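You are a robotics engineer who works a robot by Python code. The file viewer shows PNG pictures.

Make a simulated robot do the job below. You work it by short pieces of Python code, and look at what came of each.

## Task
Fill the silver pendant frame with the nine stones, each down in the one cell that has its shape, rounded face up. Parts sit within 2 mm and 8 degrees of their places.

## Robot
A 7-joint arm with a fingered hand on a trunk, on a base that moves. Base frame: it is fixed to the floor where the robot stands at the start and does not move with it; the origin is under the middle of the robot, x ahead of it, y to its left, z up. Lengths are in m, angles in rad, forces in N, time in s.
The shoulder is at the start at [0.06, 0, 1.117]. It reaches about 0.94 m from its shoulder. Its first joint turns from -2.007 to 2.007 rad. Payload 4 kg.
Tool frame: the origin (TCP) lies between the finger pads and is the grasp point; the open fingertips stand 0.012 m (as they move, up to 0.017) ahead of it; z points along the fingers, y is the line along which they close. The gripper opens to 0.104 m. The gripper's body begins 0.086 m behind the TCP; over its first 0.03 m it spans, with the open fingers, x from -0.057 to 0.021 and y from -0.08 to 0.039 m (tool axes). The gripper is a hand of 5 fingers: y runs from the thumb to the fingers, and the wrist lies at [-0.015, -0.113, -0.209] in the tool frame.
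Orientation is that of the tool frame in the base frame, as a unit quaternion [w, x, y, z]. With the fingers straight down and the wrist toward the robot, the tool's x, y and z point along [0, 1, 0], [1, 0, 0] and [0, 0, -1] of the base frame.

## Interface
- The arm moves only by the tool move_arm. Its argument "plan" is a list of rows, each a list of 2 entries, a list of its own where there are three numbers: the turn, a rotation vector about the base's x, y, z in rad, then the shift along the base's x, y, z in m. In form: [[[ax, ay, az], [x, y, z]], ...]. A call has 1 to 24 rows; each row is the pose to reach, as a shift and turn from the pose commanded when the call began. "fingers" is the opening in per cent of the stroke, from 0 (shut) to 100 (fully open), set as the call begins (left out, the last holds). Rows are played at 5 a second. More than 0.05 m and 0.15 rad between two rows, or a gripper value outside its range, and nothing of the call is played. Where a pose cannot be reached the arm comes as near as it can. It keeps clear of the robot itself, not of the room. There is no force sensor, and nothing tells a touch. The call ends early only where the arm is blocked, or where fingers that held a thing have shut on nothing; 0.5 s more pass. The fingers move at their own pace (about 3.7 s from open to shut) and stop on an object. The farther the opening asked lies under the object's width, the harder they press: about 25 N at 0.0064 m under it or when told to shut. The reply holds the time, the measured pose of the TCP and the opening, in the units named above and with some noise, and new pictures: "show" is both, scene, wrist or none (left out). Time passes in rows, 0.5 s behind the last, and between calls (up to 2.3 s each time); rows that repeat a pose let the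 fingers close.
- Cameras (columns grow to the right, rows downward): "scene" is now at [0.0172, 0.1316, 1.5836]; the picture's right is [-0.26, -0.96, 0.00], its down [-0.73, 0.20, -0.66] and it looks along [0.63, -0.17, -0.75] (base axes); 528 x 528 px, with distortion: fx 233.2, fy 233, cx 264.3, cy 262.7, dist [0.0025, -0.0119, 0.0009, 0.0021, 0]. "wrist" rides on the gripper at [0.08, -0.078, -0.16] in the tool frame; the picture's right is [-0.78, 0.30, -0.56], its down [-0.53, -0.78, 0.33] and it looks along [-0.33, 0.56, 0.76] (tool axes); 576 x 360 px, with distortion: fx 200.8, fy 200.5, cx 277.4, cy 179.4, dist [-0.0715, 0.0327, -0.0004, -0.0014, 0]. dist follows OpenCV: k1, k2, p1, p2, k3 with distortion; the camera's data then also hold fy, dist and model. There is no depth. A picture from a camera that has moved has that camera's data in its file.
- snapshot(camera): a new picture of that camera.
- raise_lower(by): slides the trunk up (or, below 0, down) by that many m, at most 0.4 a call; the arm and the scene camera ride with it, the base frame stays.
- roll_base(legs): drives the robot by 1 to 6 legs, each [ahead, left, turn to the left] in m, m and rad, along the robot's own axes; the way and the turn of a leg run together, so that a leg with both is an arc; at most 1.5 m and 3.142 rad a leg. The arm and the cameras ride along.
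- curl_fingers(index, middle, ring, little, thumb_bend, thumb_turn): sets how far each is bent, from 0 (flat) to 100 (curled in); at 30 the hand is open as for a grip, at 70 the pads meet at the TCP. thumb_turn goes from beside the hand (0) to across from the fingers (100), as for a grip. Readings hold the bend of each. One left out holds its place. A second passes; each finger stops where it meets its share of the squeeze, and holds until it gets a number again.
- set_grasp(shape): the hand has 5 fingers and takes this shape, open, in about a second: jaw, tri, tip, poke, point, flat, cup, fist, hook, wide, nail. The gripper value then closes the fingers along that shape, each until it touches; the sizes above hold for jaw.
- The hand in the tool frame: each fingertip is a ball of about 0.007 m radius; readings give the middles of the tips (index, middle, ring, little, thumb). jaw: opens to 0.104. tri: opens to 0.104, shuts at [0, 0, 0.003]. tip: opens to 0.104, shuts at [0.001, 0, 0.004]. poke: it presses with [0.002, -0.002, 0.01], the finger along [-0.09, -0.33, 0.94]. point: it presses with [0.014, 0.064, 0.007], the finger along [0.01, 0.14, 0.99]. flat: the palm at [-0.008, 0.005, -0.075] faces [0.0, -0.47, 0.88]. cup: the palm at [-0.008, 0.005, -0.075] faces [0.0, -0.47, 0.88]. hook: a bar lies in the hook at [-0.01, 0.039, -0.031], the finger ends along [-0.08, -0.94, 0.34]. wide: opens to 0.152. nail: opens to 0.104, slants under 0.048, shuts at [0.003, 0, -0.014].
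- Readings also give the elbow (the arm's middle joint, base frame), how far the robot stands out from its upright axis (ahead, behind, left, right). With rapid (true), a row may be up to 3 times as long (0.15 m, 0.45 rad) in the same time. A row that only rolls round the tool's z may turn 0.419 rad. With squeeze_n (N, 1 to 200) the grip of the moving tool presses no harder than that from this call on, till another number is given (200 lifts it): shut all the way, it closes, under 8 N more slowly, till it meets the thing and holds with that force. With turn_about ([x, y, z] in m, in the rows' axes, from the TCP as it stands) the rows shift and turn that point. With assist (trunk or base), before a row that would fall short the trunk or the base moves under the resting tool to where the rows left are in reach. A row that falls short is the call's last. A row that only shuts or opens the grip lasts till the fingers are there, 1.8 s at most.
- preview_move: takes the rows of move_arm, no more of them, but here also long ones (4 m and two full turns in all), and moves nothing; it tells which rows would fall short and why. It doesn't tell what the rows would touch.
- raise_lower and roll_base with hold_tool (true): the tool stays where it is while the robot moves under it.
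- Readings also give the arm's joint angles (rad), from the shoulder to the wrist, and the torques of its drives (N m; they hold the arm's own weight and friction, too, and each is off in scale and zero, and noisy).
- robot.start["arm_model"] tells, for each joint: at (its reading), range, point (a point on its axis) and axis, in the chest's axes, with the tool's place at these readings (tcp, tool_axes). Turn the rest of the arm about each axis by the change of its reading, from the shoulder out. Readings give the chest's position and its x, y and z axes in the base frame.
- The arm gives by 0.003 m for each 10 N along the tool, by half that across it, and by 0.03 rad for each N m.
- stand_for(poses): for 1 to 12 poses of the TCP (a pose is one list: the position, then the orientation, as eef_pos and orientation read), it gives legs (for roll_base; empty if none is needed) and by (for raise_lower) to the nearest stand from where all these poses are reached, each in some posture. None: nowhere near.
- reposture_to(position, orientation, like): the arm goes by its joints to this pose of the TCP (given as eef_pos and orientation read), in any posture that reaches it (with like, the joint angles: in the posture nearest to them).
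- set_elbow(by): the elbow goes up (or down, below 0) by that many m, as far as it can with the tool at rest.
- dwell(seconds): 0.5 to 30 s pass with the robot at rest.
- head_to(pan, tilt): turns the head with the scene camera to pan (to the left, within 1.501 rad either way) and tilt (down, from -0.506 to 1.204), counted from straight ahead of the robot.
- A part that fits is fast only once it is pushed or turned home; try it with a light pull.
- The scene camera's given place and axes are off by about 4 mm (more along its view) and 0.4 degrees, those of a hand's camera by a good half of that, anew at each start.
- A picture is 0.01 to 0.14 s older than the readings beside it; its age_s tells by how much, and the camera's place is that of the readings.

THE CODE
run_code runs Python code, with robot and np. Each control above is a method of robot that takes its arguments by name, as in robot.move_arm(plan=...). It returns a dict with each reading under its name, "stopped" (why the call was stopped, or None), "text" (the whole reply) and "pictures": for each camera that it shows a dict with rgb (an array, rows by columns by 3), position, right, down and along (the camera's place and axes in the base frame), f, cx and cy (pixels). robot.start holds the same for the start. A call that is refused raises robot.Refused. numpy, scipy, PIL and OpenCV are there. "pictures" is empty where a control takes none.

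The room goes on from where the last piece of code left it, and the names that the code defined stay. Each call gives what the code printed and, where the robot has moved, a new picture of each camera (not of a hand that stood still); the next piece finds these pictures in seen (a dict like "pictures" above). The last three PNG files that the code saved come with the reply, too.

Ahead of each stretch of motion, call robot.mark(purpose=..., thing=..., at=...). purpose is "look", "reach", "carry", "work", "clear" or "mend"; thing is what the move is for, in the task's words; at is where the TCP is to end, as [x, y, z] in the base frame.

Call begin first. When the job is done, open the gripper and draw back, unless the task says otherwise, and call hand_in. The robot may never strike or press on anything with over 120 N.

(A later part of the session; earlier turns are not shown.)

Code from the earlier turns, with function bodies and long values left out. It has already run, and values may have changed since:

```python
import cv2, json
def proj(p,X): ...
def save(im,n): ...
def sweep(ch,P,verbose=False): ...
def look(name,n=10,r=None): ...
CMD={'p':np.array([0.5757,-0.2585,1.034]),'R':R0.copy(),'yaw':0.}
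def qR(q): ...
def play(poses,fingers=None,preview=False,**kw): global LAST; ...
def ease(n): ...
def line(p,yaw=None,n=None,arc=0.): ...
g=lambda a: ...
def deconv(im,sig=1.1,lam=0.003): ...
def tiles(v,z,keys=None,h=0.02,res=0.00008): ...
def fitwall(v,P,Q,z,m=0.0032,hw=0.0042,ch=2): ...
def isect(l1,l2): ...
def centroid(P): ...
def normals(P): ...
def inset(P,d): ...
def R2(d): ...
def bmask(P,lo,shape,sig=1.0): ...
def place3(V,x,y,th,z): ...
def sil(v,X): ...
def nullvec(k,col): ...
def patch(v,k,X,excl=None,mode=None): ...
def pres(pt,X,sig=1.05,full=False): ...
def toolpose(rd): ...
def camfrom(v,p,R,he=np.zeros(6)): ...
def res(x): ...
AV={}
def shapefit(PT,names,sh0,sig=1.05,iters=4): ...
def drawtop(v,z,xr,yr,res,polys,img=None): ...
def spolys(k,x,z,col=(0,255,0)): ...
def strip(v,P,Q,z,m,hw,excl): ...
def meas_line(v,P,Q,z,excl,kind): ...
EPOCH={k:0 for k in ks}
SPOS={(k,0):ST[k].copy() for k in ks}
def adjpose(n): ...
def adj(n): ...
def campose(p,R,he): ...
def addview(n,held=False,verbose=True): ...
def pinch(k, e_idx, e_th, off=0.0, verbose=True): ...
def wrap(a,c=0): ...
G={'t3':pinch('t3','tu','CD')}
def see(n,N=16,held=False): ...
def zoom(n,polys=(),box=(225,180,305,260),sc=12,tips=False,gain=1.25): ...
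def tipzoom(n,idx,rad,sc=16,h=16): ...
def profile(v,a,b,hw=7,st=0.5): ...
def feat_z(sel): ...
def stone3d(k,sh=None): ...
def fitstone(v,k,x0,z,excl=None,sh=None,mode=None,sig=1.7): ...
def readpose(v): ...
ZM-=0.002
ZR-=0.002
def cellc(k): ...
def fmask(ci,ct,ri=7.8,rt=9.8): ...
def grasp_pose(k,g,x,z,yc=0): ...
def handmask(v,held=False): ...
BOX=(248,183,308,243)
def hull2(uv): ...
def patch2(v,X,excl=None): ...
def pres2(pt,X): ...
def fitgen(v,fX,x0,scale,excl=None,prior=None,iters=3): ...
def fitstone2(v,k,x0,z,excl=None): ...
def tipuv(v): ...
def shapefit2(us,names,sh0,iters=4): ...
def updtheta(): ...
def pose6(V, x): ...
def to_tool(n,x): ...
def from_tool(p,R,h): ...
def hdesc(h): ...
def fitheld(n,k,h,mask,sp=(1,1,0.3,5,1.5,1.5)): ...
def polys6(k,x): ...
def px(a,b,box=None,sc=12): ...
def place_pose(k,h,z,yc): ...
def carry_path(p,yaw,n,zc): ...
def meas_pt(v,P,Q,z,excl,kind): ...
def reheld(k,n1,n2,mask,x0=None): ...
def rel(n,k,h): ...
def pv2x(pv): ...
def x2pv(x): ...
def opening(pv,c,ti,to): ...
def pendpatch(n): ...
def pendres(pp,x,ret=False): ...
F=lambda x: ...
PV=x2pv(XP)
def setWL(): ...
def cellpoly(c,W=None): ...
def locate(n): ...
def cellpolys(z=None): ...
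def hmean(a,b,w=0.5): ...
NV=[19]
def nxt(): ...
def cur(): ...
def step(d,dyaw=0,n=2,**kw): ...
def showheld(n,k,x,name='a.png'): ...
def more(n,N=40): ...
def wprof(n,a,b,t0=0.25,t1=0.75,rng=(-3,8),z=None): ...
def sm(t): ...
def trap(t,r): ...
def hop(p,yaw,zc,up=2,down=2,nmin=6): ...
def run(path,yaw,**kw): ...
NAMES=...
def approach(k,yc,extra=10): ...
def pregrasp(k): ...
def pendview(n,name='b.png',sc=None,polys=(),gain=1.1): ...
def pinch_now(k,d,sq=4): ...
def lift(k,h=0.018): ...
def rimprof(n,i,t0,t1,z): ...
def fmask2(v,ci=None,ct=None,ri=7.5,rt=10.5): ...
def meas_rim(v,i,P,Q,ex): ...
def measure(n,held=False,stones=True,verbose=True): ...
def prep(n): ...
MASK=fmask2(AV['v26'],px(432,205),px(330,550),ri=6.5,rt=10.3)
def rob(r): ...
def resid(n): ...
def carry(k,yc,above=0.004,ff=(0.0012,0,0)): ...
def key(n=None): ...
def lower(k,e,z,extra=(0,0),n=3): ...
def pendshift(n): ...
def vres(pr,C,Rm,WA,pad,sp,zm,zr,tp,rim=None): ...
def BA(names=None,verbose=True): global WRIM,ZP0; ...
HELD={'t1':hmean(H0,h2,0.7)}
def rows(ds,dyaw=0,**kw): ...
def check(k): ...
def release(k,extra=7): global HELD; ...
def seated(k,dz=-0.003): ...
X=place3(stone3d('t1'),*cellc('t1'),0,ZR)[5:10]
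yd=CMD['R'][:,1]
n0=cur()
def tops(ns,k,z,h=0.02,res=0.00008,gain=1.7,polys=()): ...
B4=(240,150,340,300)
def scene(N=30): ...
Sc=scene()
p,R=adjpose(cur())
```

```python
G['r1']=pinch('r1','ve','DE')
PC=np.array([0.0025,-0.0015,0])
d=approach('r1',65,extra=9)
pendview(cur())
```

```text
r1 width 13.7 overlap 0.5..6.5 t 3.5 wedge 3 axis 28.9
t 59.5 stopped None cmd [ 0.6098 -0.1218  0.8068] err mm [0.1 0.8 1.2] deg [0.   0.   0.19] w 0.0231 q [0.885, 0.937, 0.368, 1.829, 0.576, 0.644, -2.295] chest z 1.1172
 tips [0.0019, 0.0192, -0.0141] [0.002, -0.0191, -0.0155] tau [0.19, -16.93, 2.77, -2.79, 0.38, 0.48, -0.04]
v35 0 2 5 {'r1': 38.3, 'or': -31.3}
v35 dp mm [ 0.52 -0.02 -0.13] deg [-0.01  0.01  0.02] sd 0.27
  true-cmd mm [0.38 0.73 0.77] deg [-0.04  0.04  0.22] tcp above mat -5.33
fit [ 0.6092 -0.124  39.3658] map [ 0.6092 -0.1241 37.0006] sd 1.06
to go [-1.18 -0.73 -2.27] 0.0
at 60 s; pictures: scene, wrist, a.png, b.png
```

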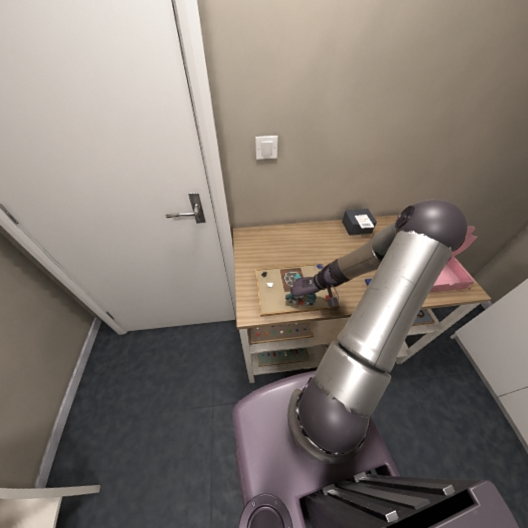

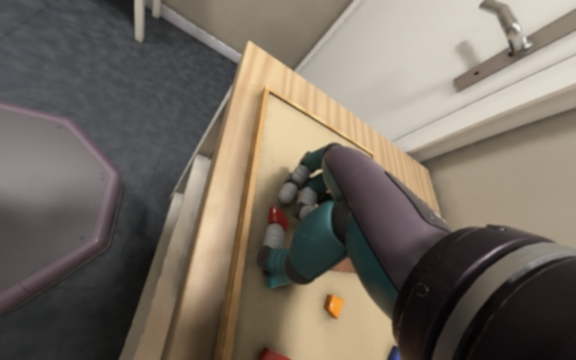

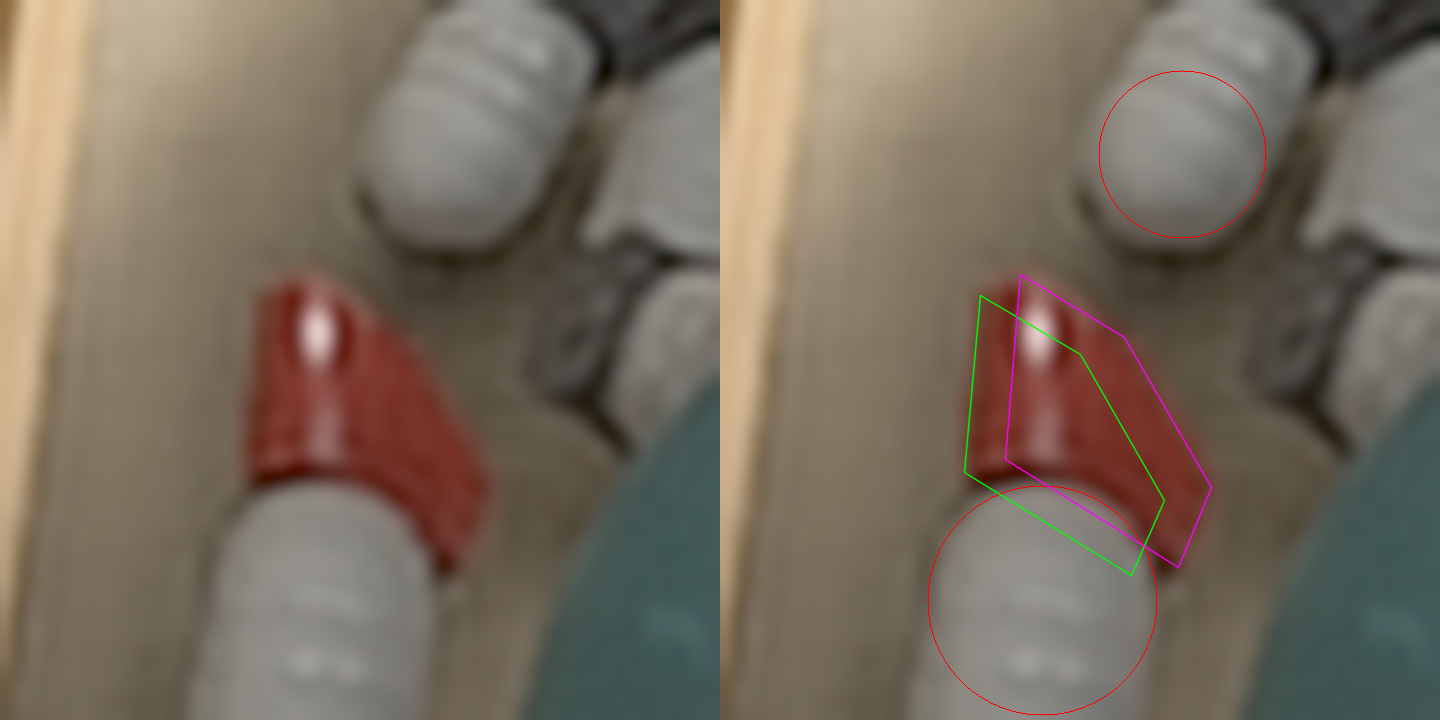

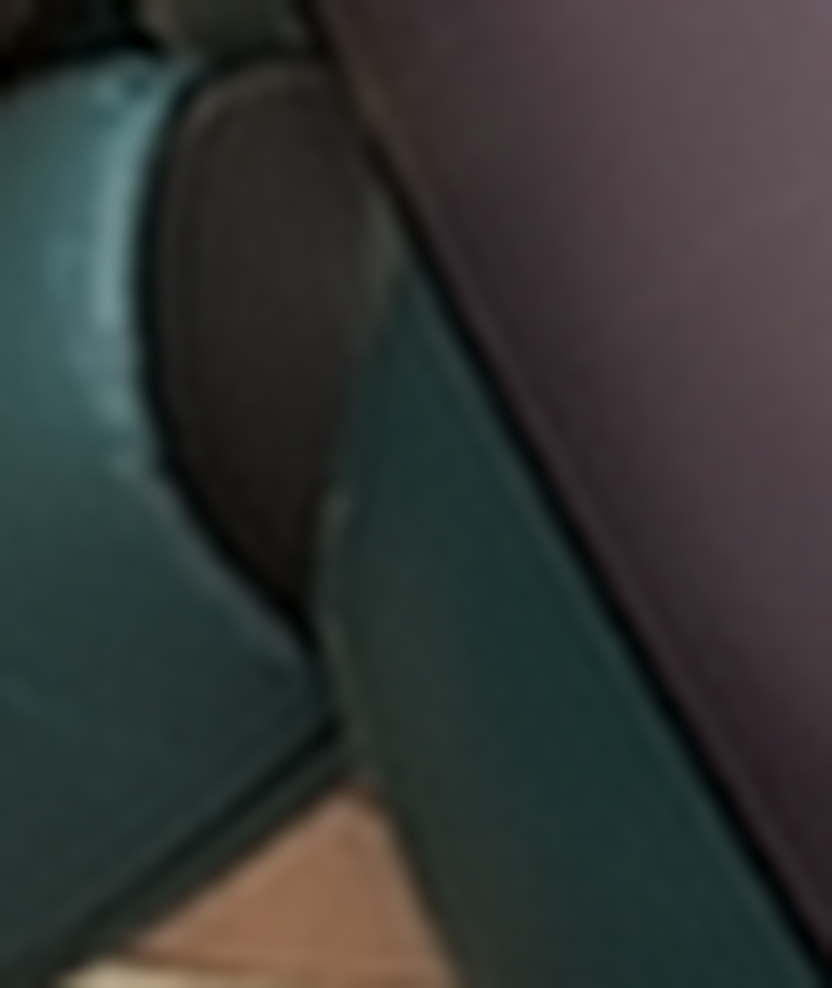

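```python
pinch_now('r1',d+[-0.3,0,-0.2]);nA=cur()
lift('r1');nB=cur()
```

```text
t 60.2 stopped None cmd [ 0.6083 -0.1225  0.8044] err mm [ 0.9  0.4 -0.2] deg [0.   0.   0.19] w 0.0234 q [0.89, 0.944, 0.368, 1.829, 0.574, 0.641, -2.302] chest z 1.1172
 tips [0.0019, 0.0192, -0.0141] [0.002, -0.0191, -0.0155] tau [0.95, -15.69, 1.99, -2.28, 0.05, 0.32, -0.07]
t 61.7 stopped None cmd [ 0.6083 -0.1225  0.8044] err mm [ 0.7  0.7 -0.3] deg [0.   0.   0.19] w 0.0116 q [0.89, 0.946, 0.37, 1.827, 0.574, 0.641, -2.302] chest z 1.1172
 tips [0.0033, 0.0114, -0.0139] [0.0033, -0.0142, -0.0154] tau [0.75, -16.59, 1.4, -2.49, 0.01, 0.06, -0.07]
v36 0 0 5 {'or': -31.6}
v36 dp mm [0.28 0.31 0.32] deg [-0.    0.    0.01] sd 0.14
  true-cmd mm [0.57 1.06 0.48] deg [0.02 0.02 0.17] tcp above mat -8.09
t 63.1 stopped None cmd [ 0.6083 -0.1225  0.8224] err mm [ 0.1  2.  -0.8] deg [-0.11  0.02  0.19] w 0.0105 q [0.894, 0.894, 0.374, 1.847, 0.571, 0.665, -2.279] chest z 1.1172
 tips [0.0043, 0.0116, -0.014] [0.0033, -0.0142, -0.0154] tau [0.01, -17.34, 2.61, -2.49, 0.4, 0.66, 0.03]
v37 0 0 4 {'or': -31.8}
v37 dp mm [-0.   -0.95 -0.02] deg [-0.01 -0.   -0.01] sd 0.28
  true-cmd mm [-0.35  0.71 -0.34] deg [-0.07  0.01  0.16] tcp above mat 9.09
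at 63 s; pictures: scene, wrist, a.png
```

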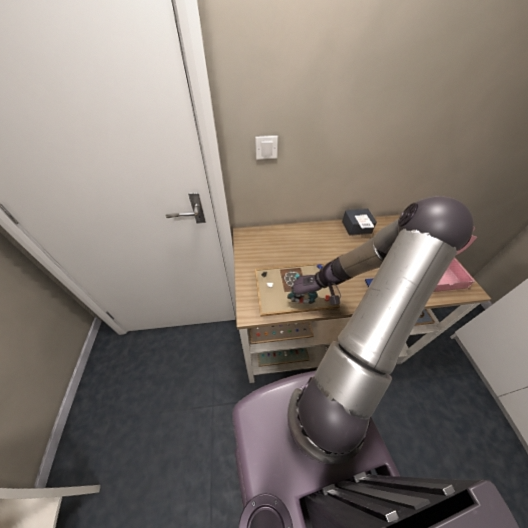

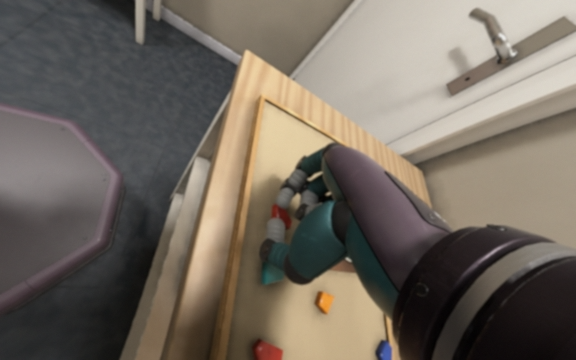

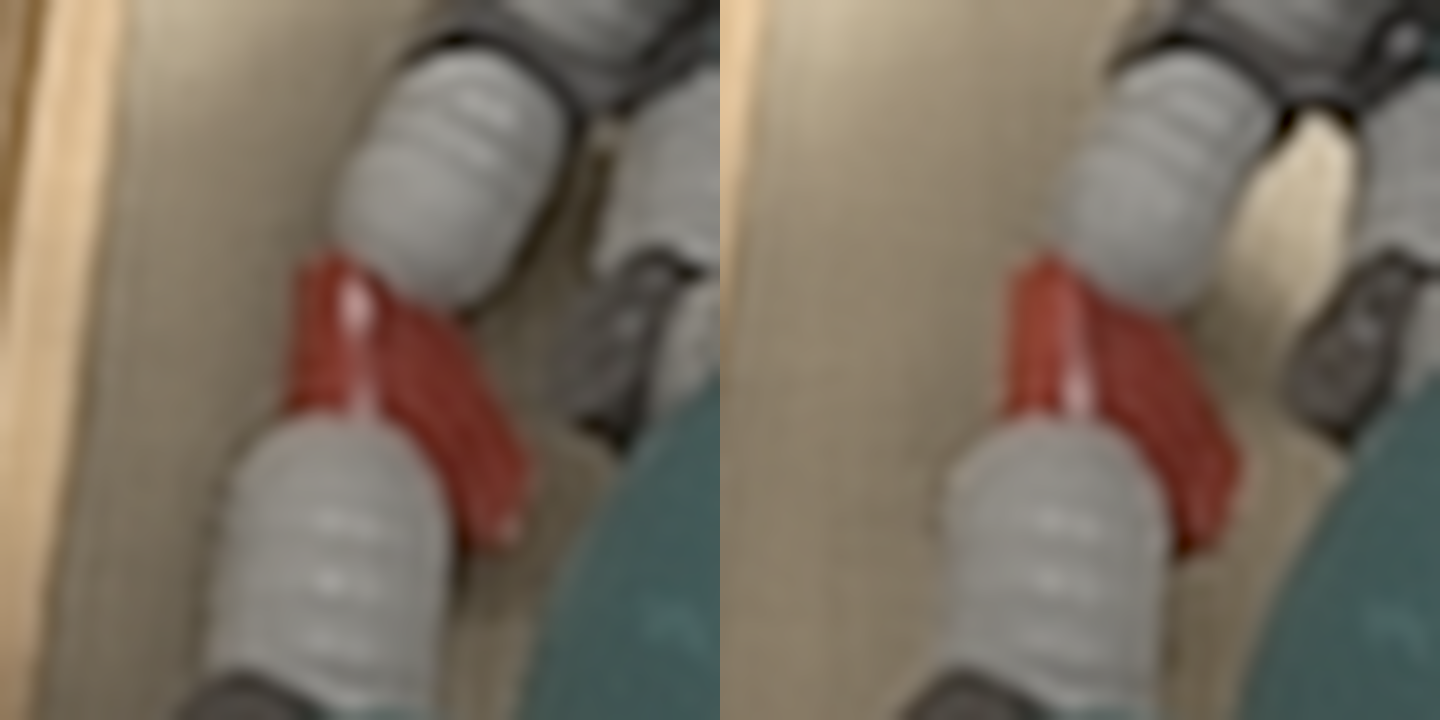

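```python
def hold(k,ci,ct,w=0.85):
    global MASK,HELD
    MASK=fmask2(AV[nA],px(*ci),px(*ct),ri=6.5,rt=10.3)
    x,sd,se=fitstone2(AV[nA],k,SPOS[k,EPOCH[k]],ZM,MASK);H0=to_tool(nA,np.r_[x[:2],ZM,x[2],0,0]);S_=SPOS[k,EPOCH[k]]
    print('before',hdesc(to_tool(nA,np.r_[S_[:2],ZM,S_[2],0,0])));print('on mat',hdesc(H0),'sd %.2f'%sd)
    h2,x2=fitheld(nB,k,H0,MASK,sp=(0.6,0.6,0.5,5,2,2));HELD={k:hmean(H0,h2,w)}
    save(np.hstack([zoom(nB,box=BOX,gain=1.5),zoom(nB,polys6(k,x2),box=BOX,gain=1.5)]),'b.png')
hold('r1',(425,220),(338,520))
def carry(k,yc,above=0.0045,ff=(0.0008,0,-0.0005)):
    p,yaw=place_pose(k,HELD[k],ZR+above,yc)
    path=hop(p+ff,yaw,max(CMD['p'][2],ZM+0.013),up=0,down=1)
    if len(path)<24:path.append(path[-1])
    run(path,yaw)
    see(nxt(),24,held=True);x,e=rel(cur(),k,HELD[k]);showheld(cur(),k,x);return e
e=carry('r1',28)
```

```text
before [ -2.27  -1.37   8.09 -29.08  -0.02   0.01]
on mat [ -0.94  -1.48   8.09 -24.18  -0.02   0.01] sd 0.95
v37 held [ -1.32  -1.28   7.84 -24.81   0.4   -0.06] sd 0.71 [0.12 0.1  0.14 0.79 0.64 0.63]
t 65.3 stopped None cmd [ 0.69   -0.1285  0.814 ] err mm [-2.2  2.3  2. ] deg [0.22 0.13 0.03] w 0.0105 q [0.935, 0.963, 0.559, 1.866, 1.018, 0.136, -2.093] chest z 1.1168
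 tips [0.0043, 0.0116, -0.014] [0.0033, -0.0142, -0.0154] tau [0.36, -16.92, 4.14, -2.9, 0.02, 0.37, -0.04]
v38 7 10 13 {'black': 147.4, 'white': 172.2, 't2': -76.7, 'or': -32.9}
v38 dp mm [-0.04 -1.13 -0.44] deg [ 0.03 -0.07 -0.01] sd 0.73
  true-cmd mm [-1.9   0.87  1.03] deg [ 0.19  0.1  -0.04] tcp above mat 2.12
stone - cell [-1.08  0.83  5.03 -0.04  0.52  0.2 ]
at 65 s; pictures: scene, wrist, b.png, a.png
```

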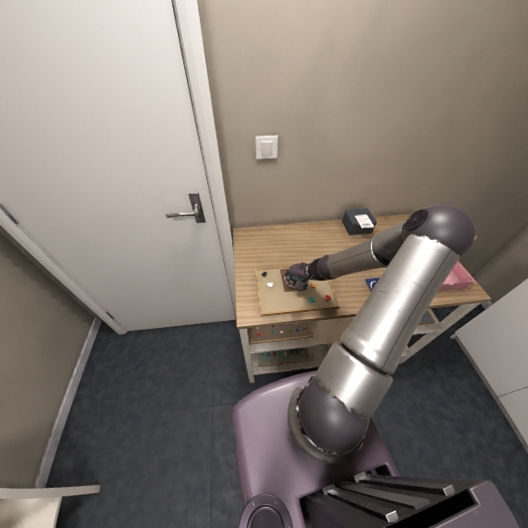

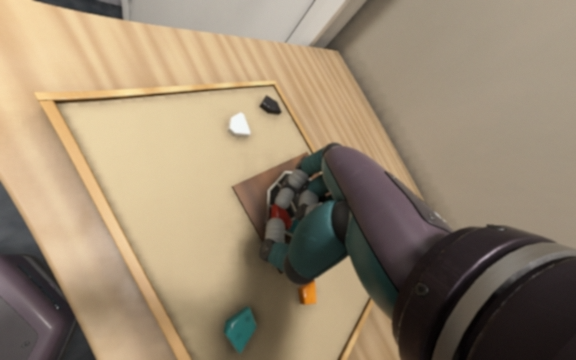

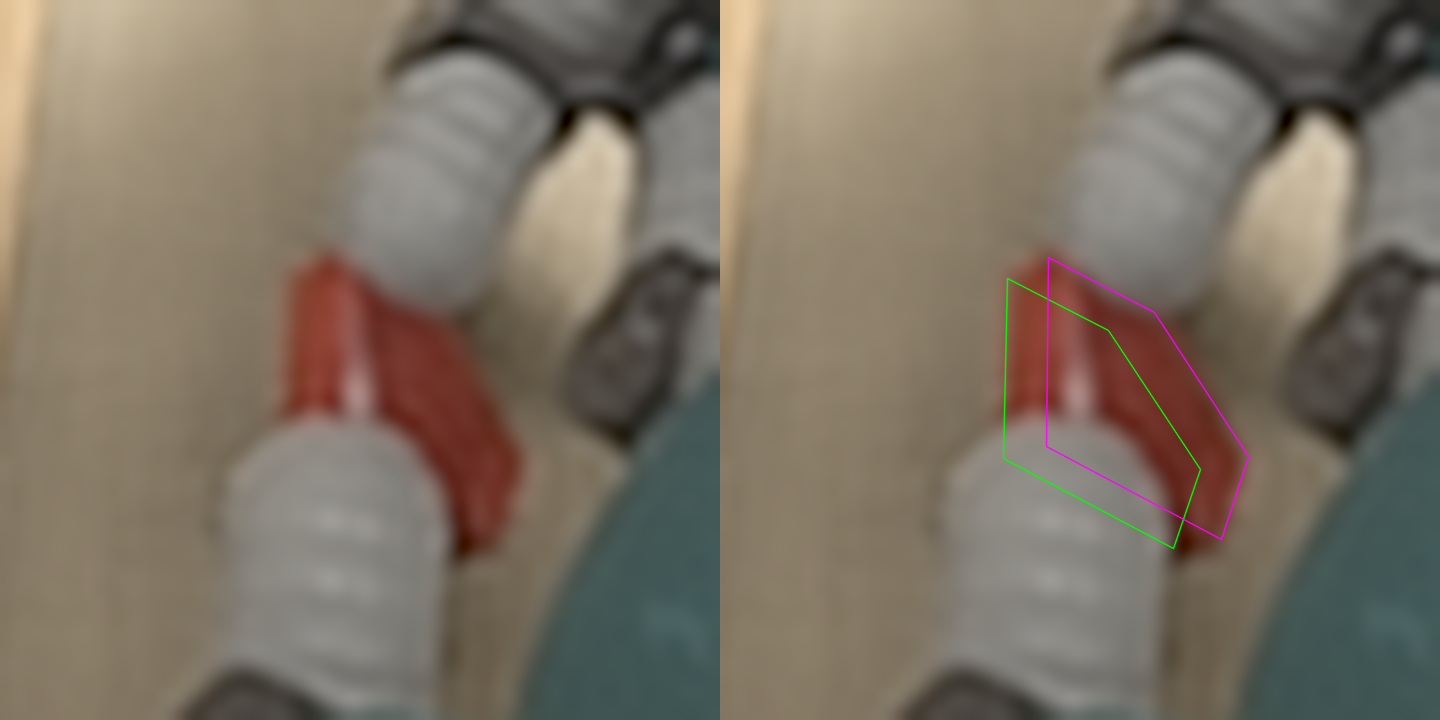

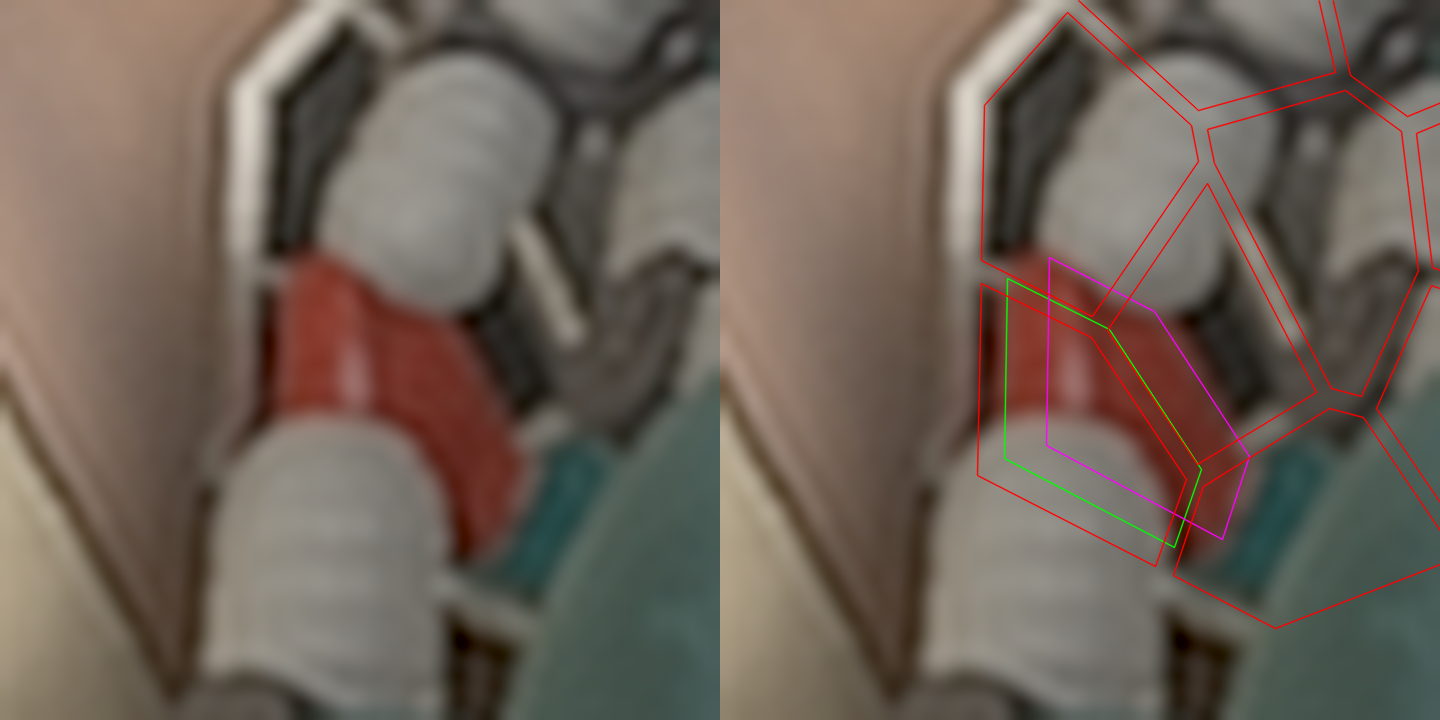

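```python
key()
hold('r1',(425,220),(338,520))
x,e=rel(cur(),'r1',HELD['r1'])
def lower(k,e,z,extra=(0,0)):
    d=np.array([-e[0]+extra[0],-e[1]+extra[1],z-e[2]])
    rows([d*[0.6,0.6,0.35],d*[1,1,0.8],d,d],-e[3] if abs(e[3])>0.5 else 0)
    return check(k)
e=lower('r1',e,2.7)
wprof(cur(),'E','e',0.35,0.85)
```

```text
HE [-0.23  1.66  0.  ] [ 0.02 -0.12  0.05] ZM 0.8129 ridge +4.97 pad 2.66 rim +2.03 w -1.74 rms 0.49
HE [-0.23  1.66  0.  ] [ 0.02 -0.12  0.05] ZM 0.8129 ridge +4.96 pad 2.66 rim +2.03 w -1.74 rms 0.49
v38 [ 0.2 -0.1  0.6  0.3  0.5  0.5  0.6 -1.2 -0.4 -0.2 -0.5 -0.6 -0.8 -0.7 -0.5 -0.4 -0.4 -0.2  0.6  0.6 -1.2  0.8 -0.5 -2.1  1.6 -0.6 -0.8 -0.8  0.6  0.6  0.4  0.3  0.3  0.3  0.5  0.4  0.3 -0.1] h 2.23
before [ -2.22  -1.39   8.07 -29.05  -0.02   0.01]
on mat [ -0.93  -1.49   8.07 -24.19  -0.02   0.01] sd 0.95
v37 held [ -1.32  -1.3    7.82 -24.81   0.41  -0.06] sd 0.71 [0.12 0.1  0.14 0.79 0.64 0.63]
stone - cell [-1.13  0.9   5.12 -0.04  0.5   0.23]
t 66.5 stopped None cmd [ 0.6911 -0.1294  0.8116] err mm [-0.9  0.3  0.4] deg [0.22 0.13 0.03] w 0.0105 q [0.934, 0.977, 0.555, 1.854, 1.012, 0.138, -2.093] chest z 1.1168
 tips [0.0043, 0.0116, -0.014] [0.0033, -0.0142, -0.0154] tau [0.63, -16.75, 3.88, -2.95, 0.01, 0.49, -0.06]
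v39 8 10 13 {'black': 147.4, 'white': 173.5, 't2': -76.8, 'or': -33.5}
v39 dp mm [ 0.04  0.14 -0.03] deg [ 0.01 -0.04 -0.01] sd 0.65
  true-cmd mm [-0.77  0.18 -0.08] deg [0.14 0.09 0.04] tcp above mat -1.39
stone - cell [ 1.14 -0.78  1.5   0.03  0.47  0.19]
Ee -3.0:51(-15) -2.5:62(-14) -2.0:79(-14) -1.5:97(-15) -1.0:109(-15) -0.5:113(-15) 0.0:106(-14) 0.5:89(-12) 1.0:63(-10) 1.5:34(-10) 2.0:14(-11) 2.5:7(-16) 3.0:14(-23) 3.5:29(-31) 4.0:42(-40) 4.5:47(-47) 5.0:47(-52) 5.5:45(-56) 6.0:44(-58) 6.5:45(-59) 7.0:46(-60) 7.5:46(-60) 8.0:47(-59)
at 67 s; pictures: scene, wrist, b.png, a.png
```

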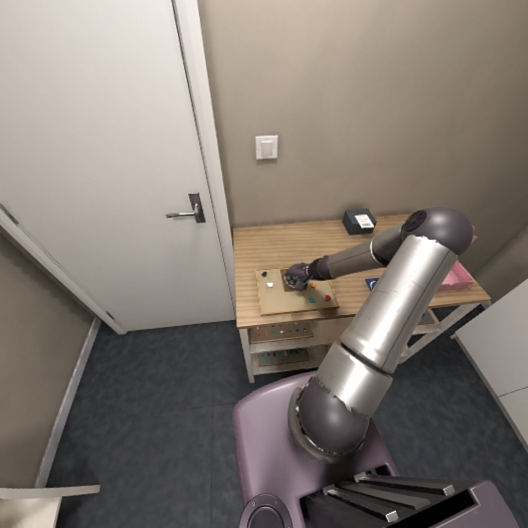

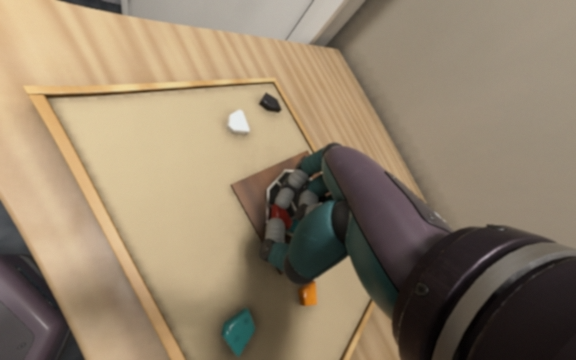

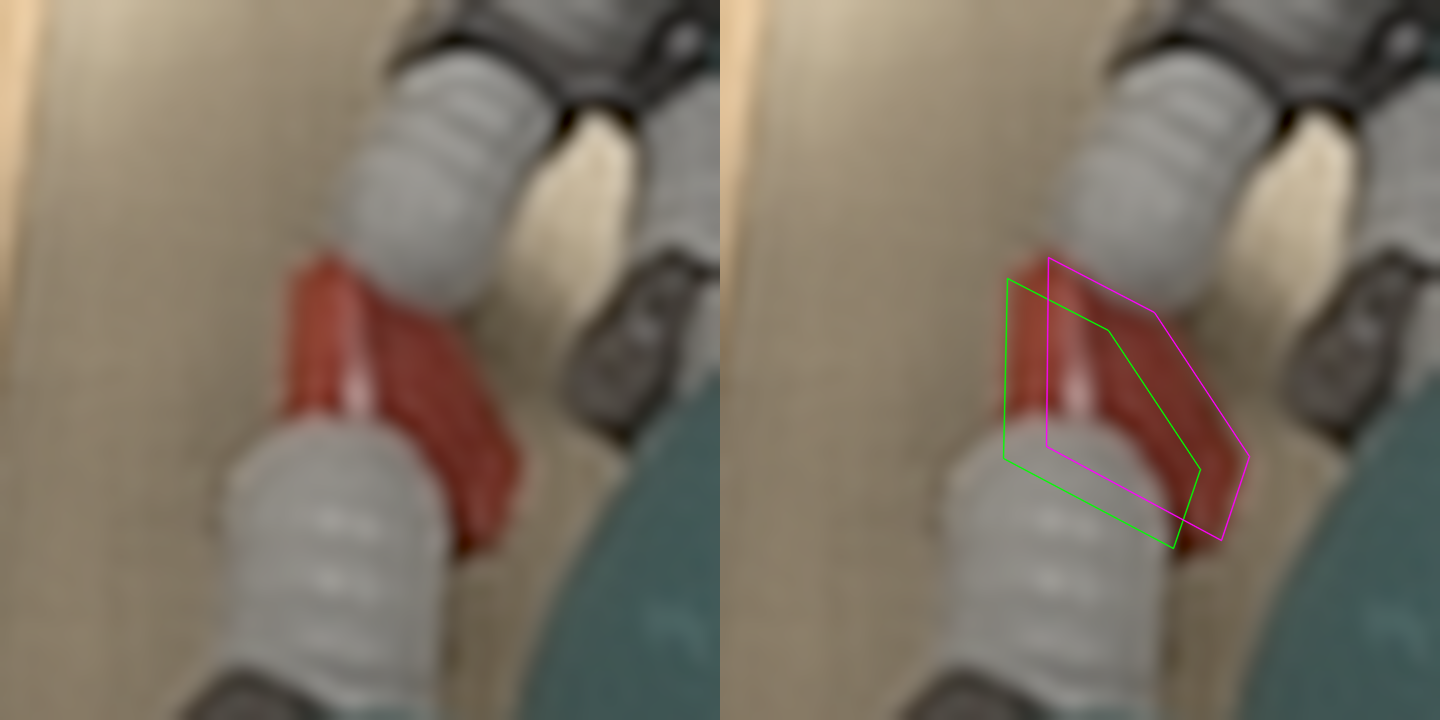

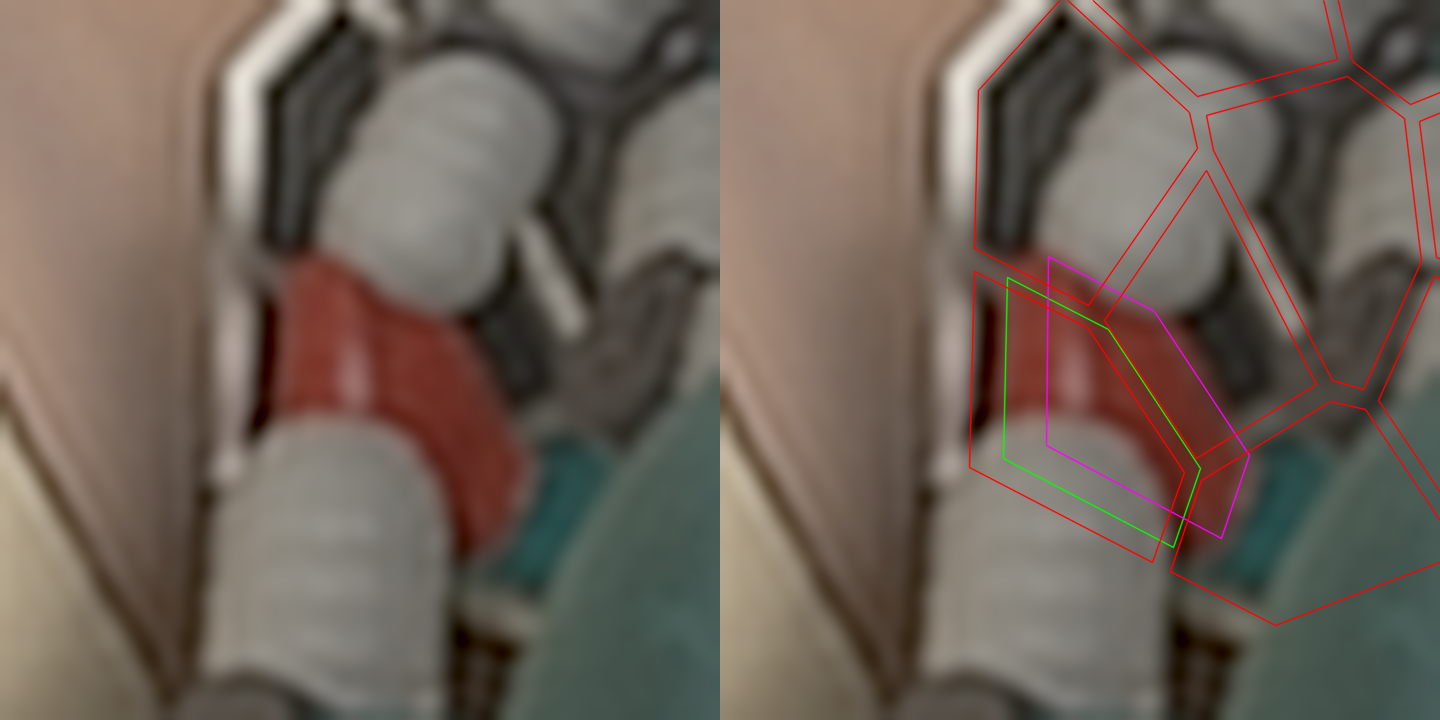

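```python
d=np.array([-e[0],-e[1],0.4])
rows([d*[0.5,0.5,1],d,d,d]);e=check('r1')
wprof(cur(),'E','e',0.35,0.85)
```

```text
t 67.4 stopped None cmd [ 0.69   -0.1286  0.812 ] err mm [-0.3  1.7 -0.2] deg [0.06 0.1  0.03] w 0.0105 q [0.937, 0.979, 0.564, 1.857, 1.012, 0.129, -2.096] chest z 1.1169
 tips [0.0043, 0.0116, -0.014] [0.0033, -0.0142, -0.0154] tau [0.45, -16.54, 4.08, -2.24, 0.07, 0.33, -0.06]
v40 7 10 13 {'black': 147.3, 'white': 173.1, 't2': -76.5, 'or': -33.5}
v40 dp mm [-0.09 -0.78 -0.37] deg [ 0.02 -0.02  0.  ] sd 0.62
  true-cmd mm [-0.35  0.58 -0.76] deg [ 0.1   0.04 -0.03] tcp above mat -1.68
stone - cell [ 0.41  0.41  1.22 -0.03  0.43  0.14]
Ee -3.0:43(-14) -2.5:44(-15) -2.0:50(-17) -1.5:58(-20) -1.0:66(-21) -0.5:67(-22) 0.0:61(-22) 0.5:47(-22) 1.0:32(-24) 1.5:24(-27) 2.0:25(-33) 2.5:33(-40) 3.0:43(-47) 3.5:48(-52) 4.0:48(-56) 4.5:46(-58) 5.0:45(-59) 5.5:45(-60) 6.0:46(-60) 6.5:48(-59) 7.0:53(-58) 7.5:59(-56) 8.0:65(-53)
at 67 s; pictures: scene, wrist, a.png
```

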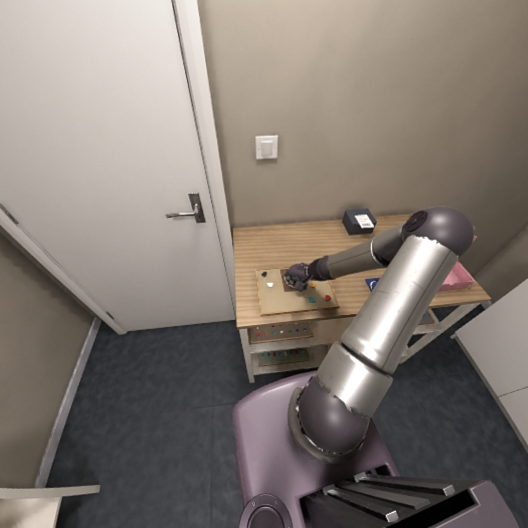

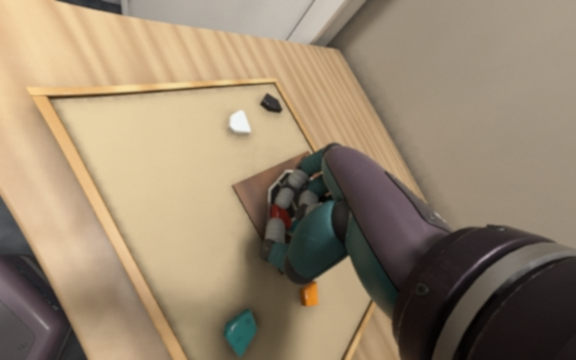

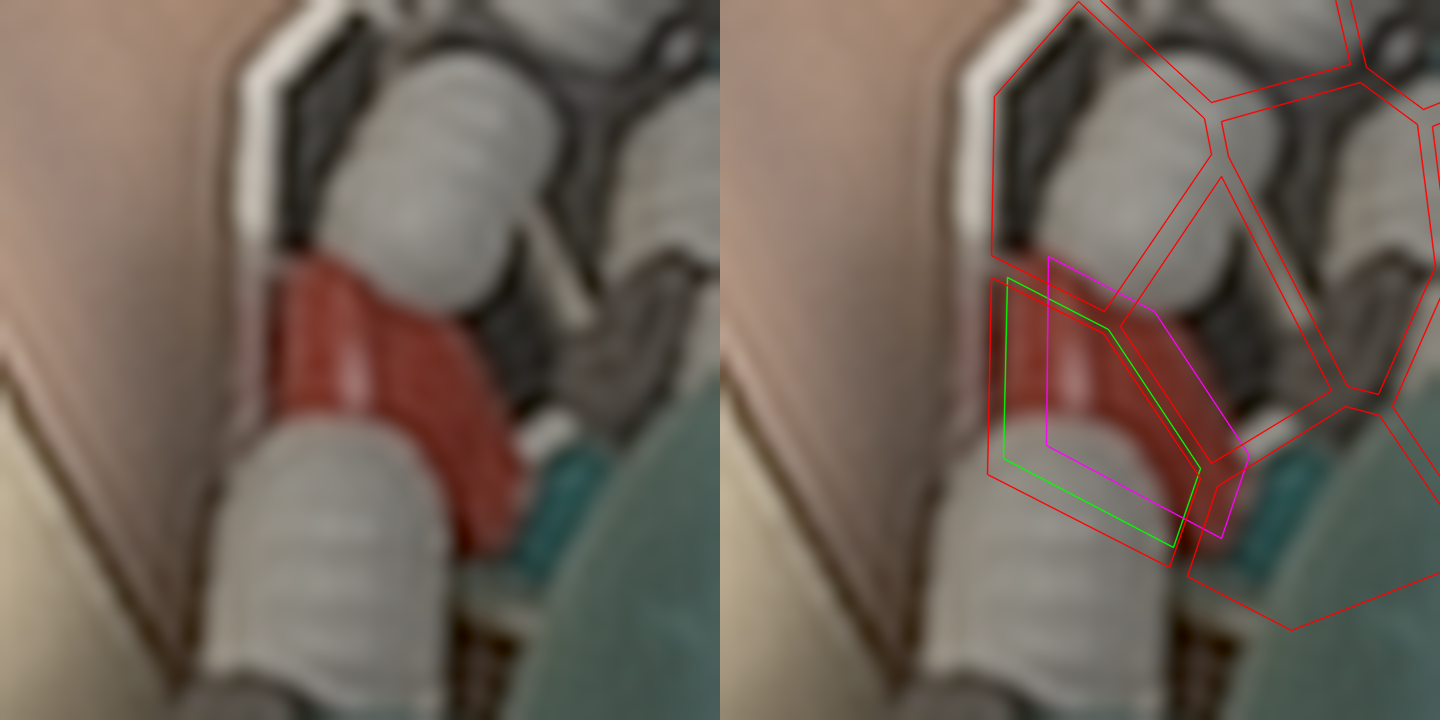

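```python
d=np.array([-0.35,-0.3,0.3])
rows([d,d]);e=check('r1')
wprof(cur(),'E','e',0.35,0.85)
```

```text
t 67.9 stopped None cmd [ 0.6896 -0.1289  0.8123] err mm [-0.   2.1 -0.6] deg [0.22 0.13 0.03] w 0.0106 q [0.937, 0.979, 0.564, 1.859, 1.012, 0.129, -2.096] chest z 1.1168
 tips [0.0043, 0.0116, -0.014] [0.0033, -0.0142, -0.0154] tau [0.16, -17.03, 3.88, -2.4, 0.09, 0.45, 0.0]
v41 7 10 13 {'black': 147.3, 'white': 172.8, 't2': -76.6, 'or': -33.5}
v41 dp mm [-0.1  -0.82 -0.35] deg [-0.02 -0.03  0.01] sd 0.63
  true-cmd mm [-0.13  1.   -1.15] deg [ 0.16  0.06 -0.01] tcp above mat -1.77
stone - cell [ 0.28  0.52  1.13 -0.01  0.49  0.16]
Ee -3.0:45(-15) -2.5:47(-16) -2.0:54(-18) -1.5:64(-19) -1.0:72(-21) -0.5:72(-21) 0.0:63(-21) 0.5:46(-22) 1.0:31(-24) 1.5:25(-30) 2.0:27(-36) 2.5:36(-43) 3.0:46(-50) 3.5:49(-54) 4.0:49(-57) 4.5:46(-59) 5.0:45(-60) 5.5:45(-60) 6.0:47(-60) 6.5:51(-59) 7.0:57(-58) 7.5:63(-55) 8.0:68(-53)
at 68 s; pictures: scene, wrist, a.png
```

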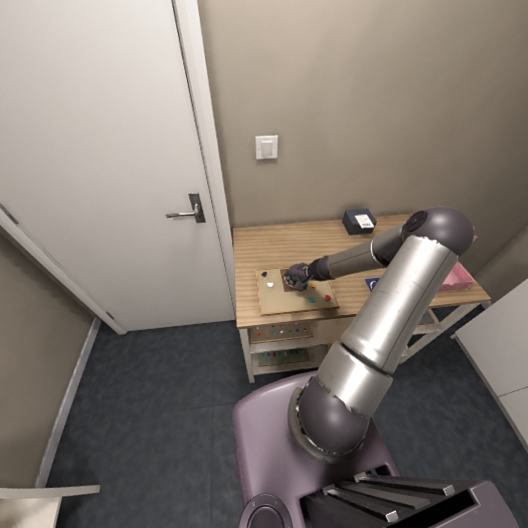

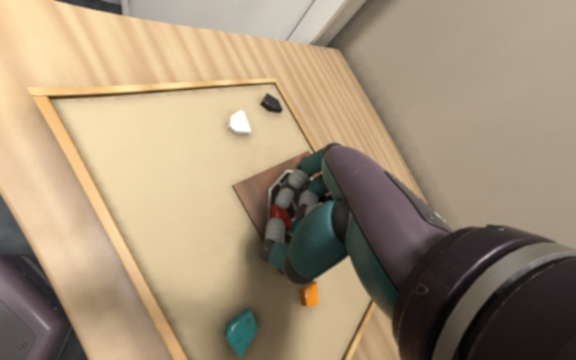

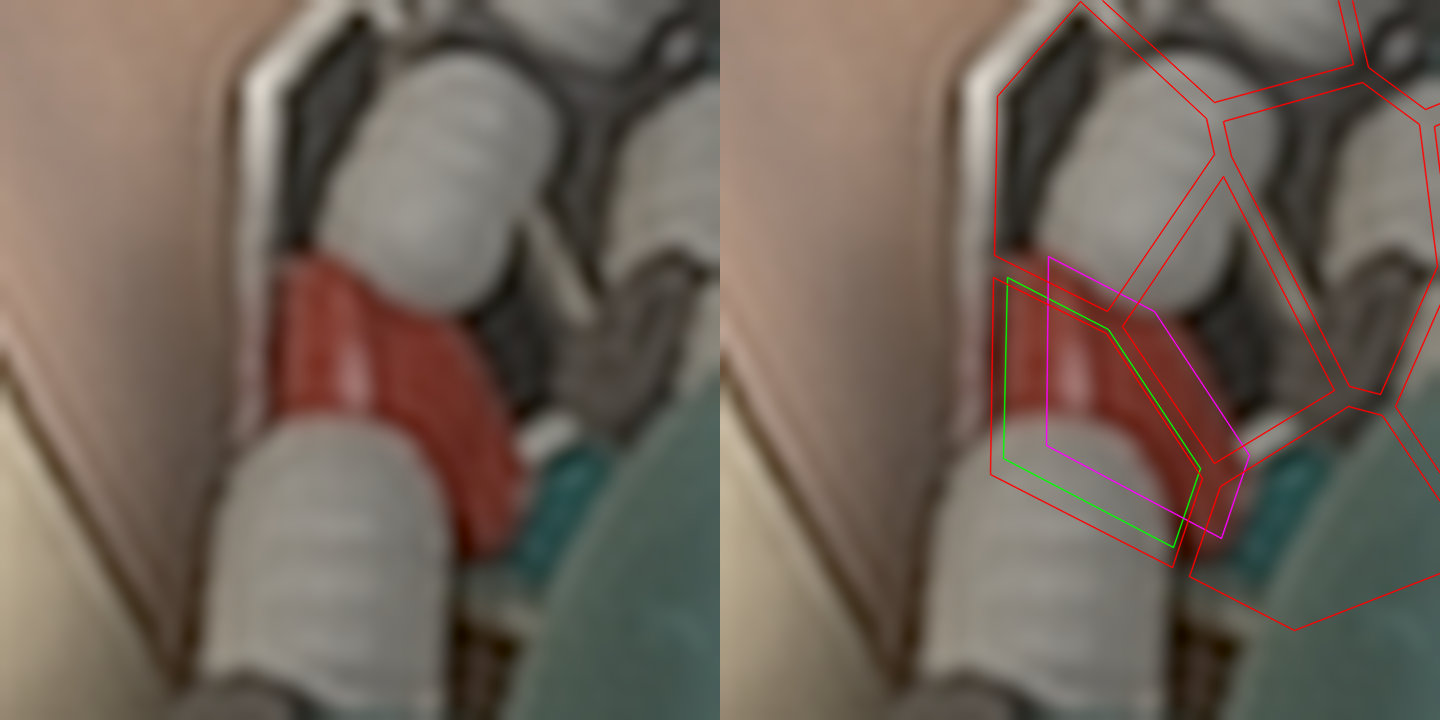

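```python
d=np.array([-0.45,-0.55,0.1])
rows([d,d]);e=check('r1')
wprof(cur(),'E','e',0.35,0.85)
```

```text
t 68.5 stopped None cmd [ 0.6892 -0.1294  0.8124] err mm [-0.8  1.2 -1.5] deg [0.12 0.19 0.03] w 0.0106 q [0.937, 0.977, 0.56, 1.859, 1.011, 0.133, -2.096] chest z 1.1168
 tips [0.0043, 0.0116, -0.014] [0.0033, -0.0142, -0.0154] tau [0.58, -17.84, 3.69, -3.04, 0.03, 0.52, 0.02]
v42 7 10 13 {'black': 147.6, 'white': 172.8, 't2': -76.9, 'or': -33.6}
v42 dp mm [ 0.54 -0.01  0.6 ] deg [ 0.02 -0.06 -0.01] sd 0.68
  true-cmd mm [-0.06  0.88 -1.05] deg [0.18 0.13 0.02] tcp above mat -1.57
stone - cell [-0.08 -0.15  1.32  0.02  0.51  0.23]
Ee -3.0:43(-14) -2.5:44(-15) -2.0:49(-17) -1.5:57(-19) -1.0:65(-21) -0.5:68(-22) 0.0:64(-21) 0.5:50(-21) 1.0:34(-22) 1.5:25(-25) 2.0:25(-31) 2.5:32(-38) 3.0:42(-45) 3.5:48(-51) 4.0:49(-56) 4.5:46(-59) 5.0:44(-61) 5.5:44(-62) 6.0:44(-62) 6.5:47(-61) 7.0:51(-60) 7.5:57(-59) 8.0:63(-56)
at 69 s; pictures: scene, wrist, a.png
```

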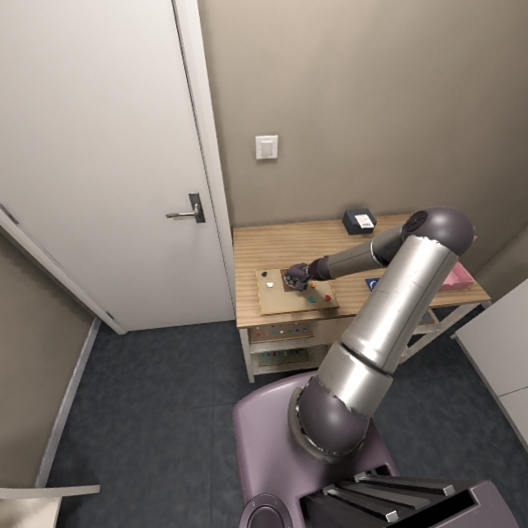

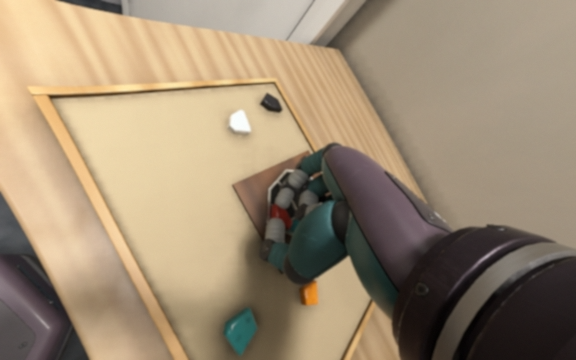

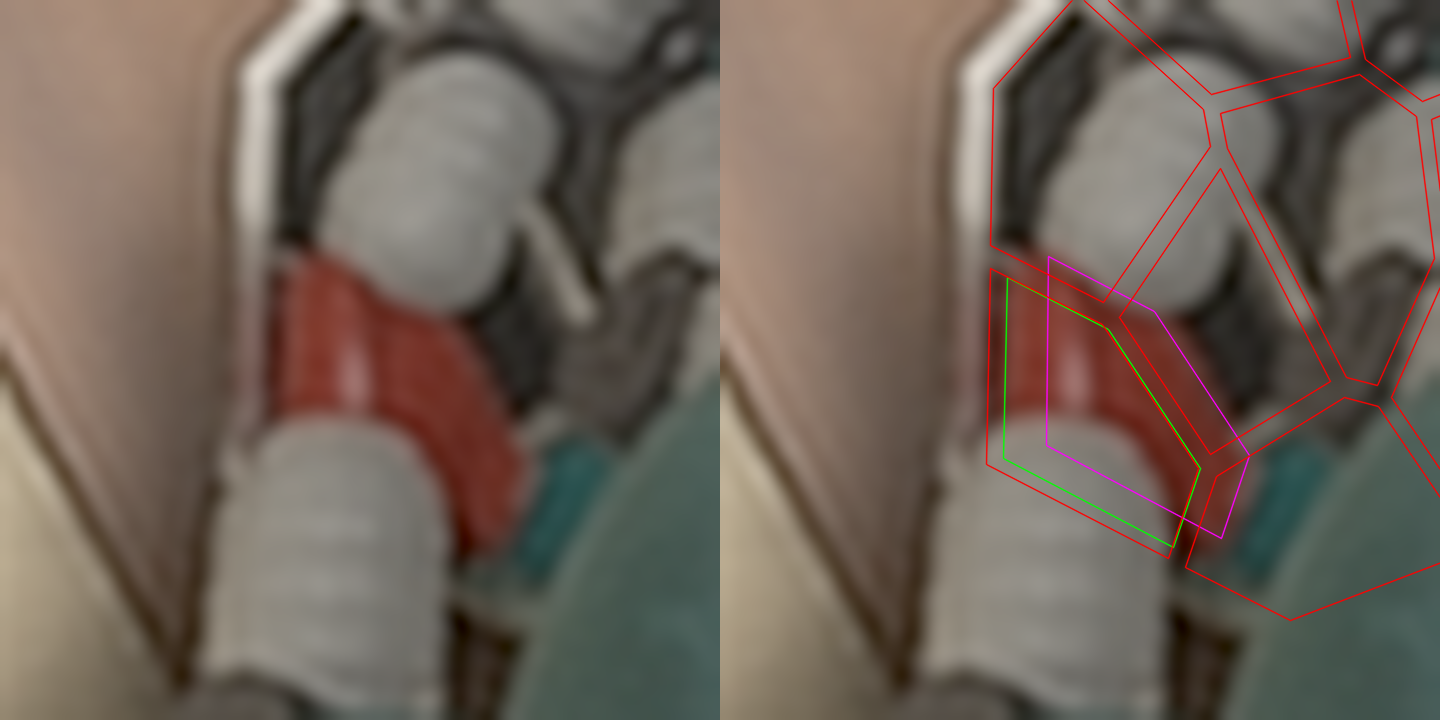

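```python
release('r1',extra=6)
save(np.vstack([tops([f'v{NV[0]-1}',cur()],'r1',ZR+0.002),tops([f'v{NV[0]-1}',cur()],'r1',ZR+0.002,polys=cellpolys())]),'b.png')
```

```text
t 70.0 stopped None cmd [ 0.6892 -0.1294  0.8124] err mm [-0.7  0.9 -1.4] deg [0.12 0.19 0.03] w 0.0199 q [0.937, 0.977, 0.56, 1.857, 1.011, 0.133, -2.094] chest z 1.1168
[0.0028, 0.0167, -0.0145] [0.0029, -0.0181, -0.0151] [0.25, -17.41, 3.94, -2.77, 0.11, 0.41, -0.01]
v43 7 10 13 {'black': 148.2, 'white': 172.6, 't2': -77.0, 'or': -33.2}
v43 dp mm [ 0.53 -0.11  0.62] deg [-0.   -0.06 -0.01] sd 0.69
  true-cmd mm [ 0.    0.49 -0.94] deg [0.15 0.13 0.01] tcp above mat -1.45
at 70 s; pictures: scene, wrist, a.png, b.png
```

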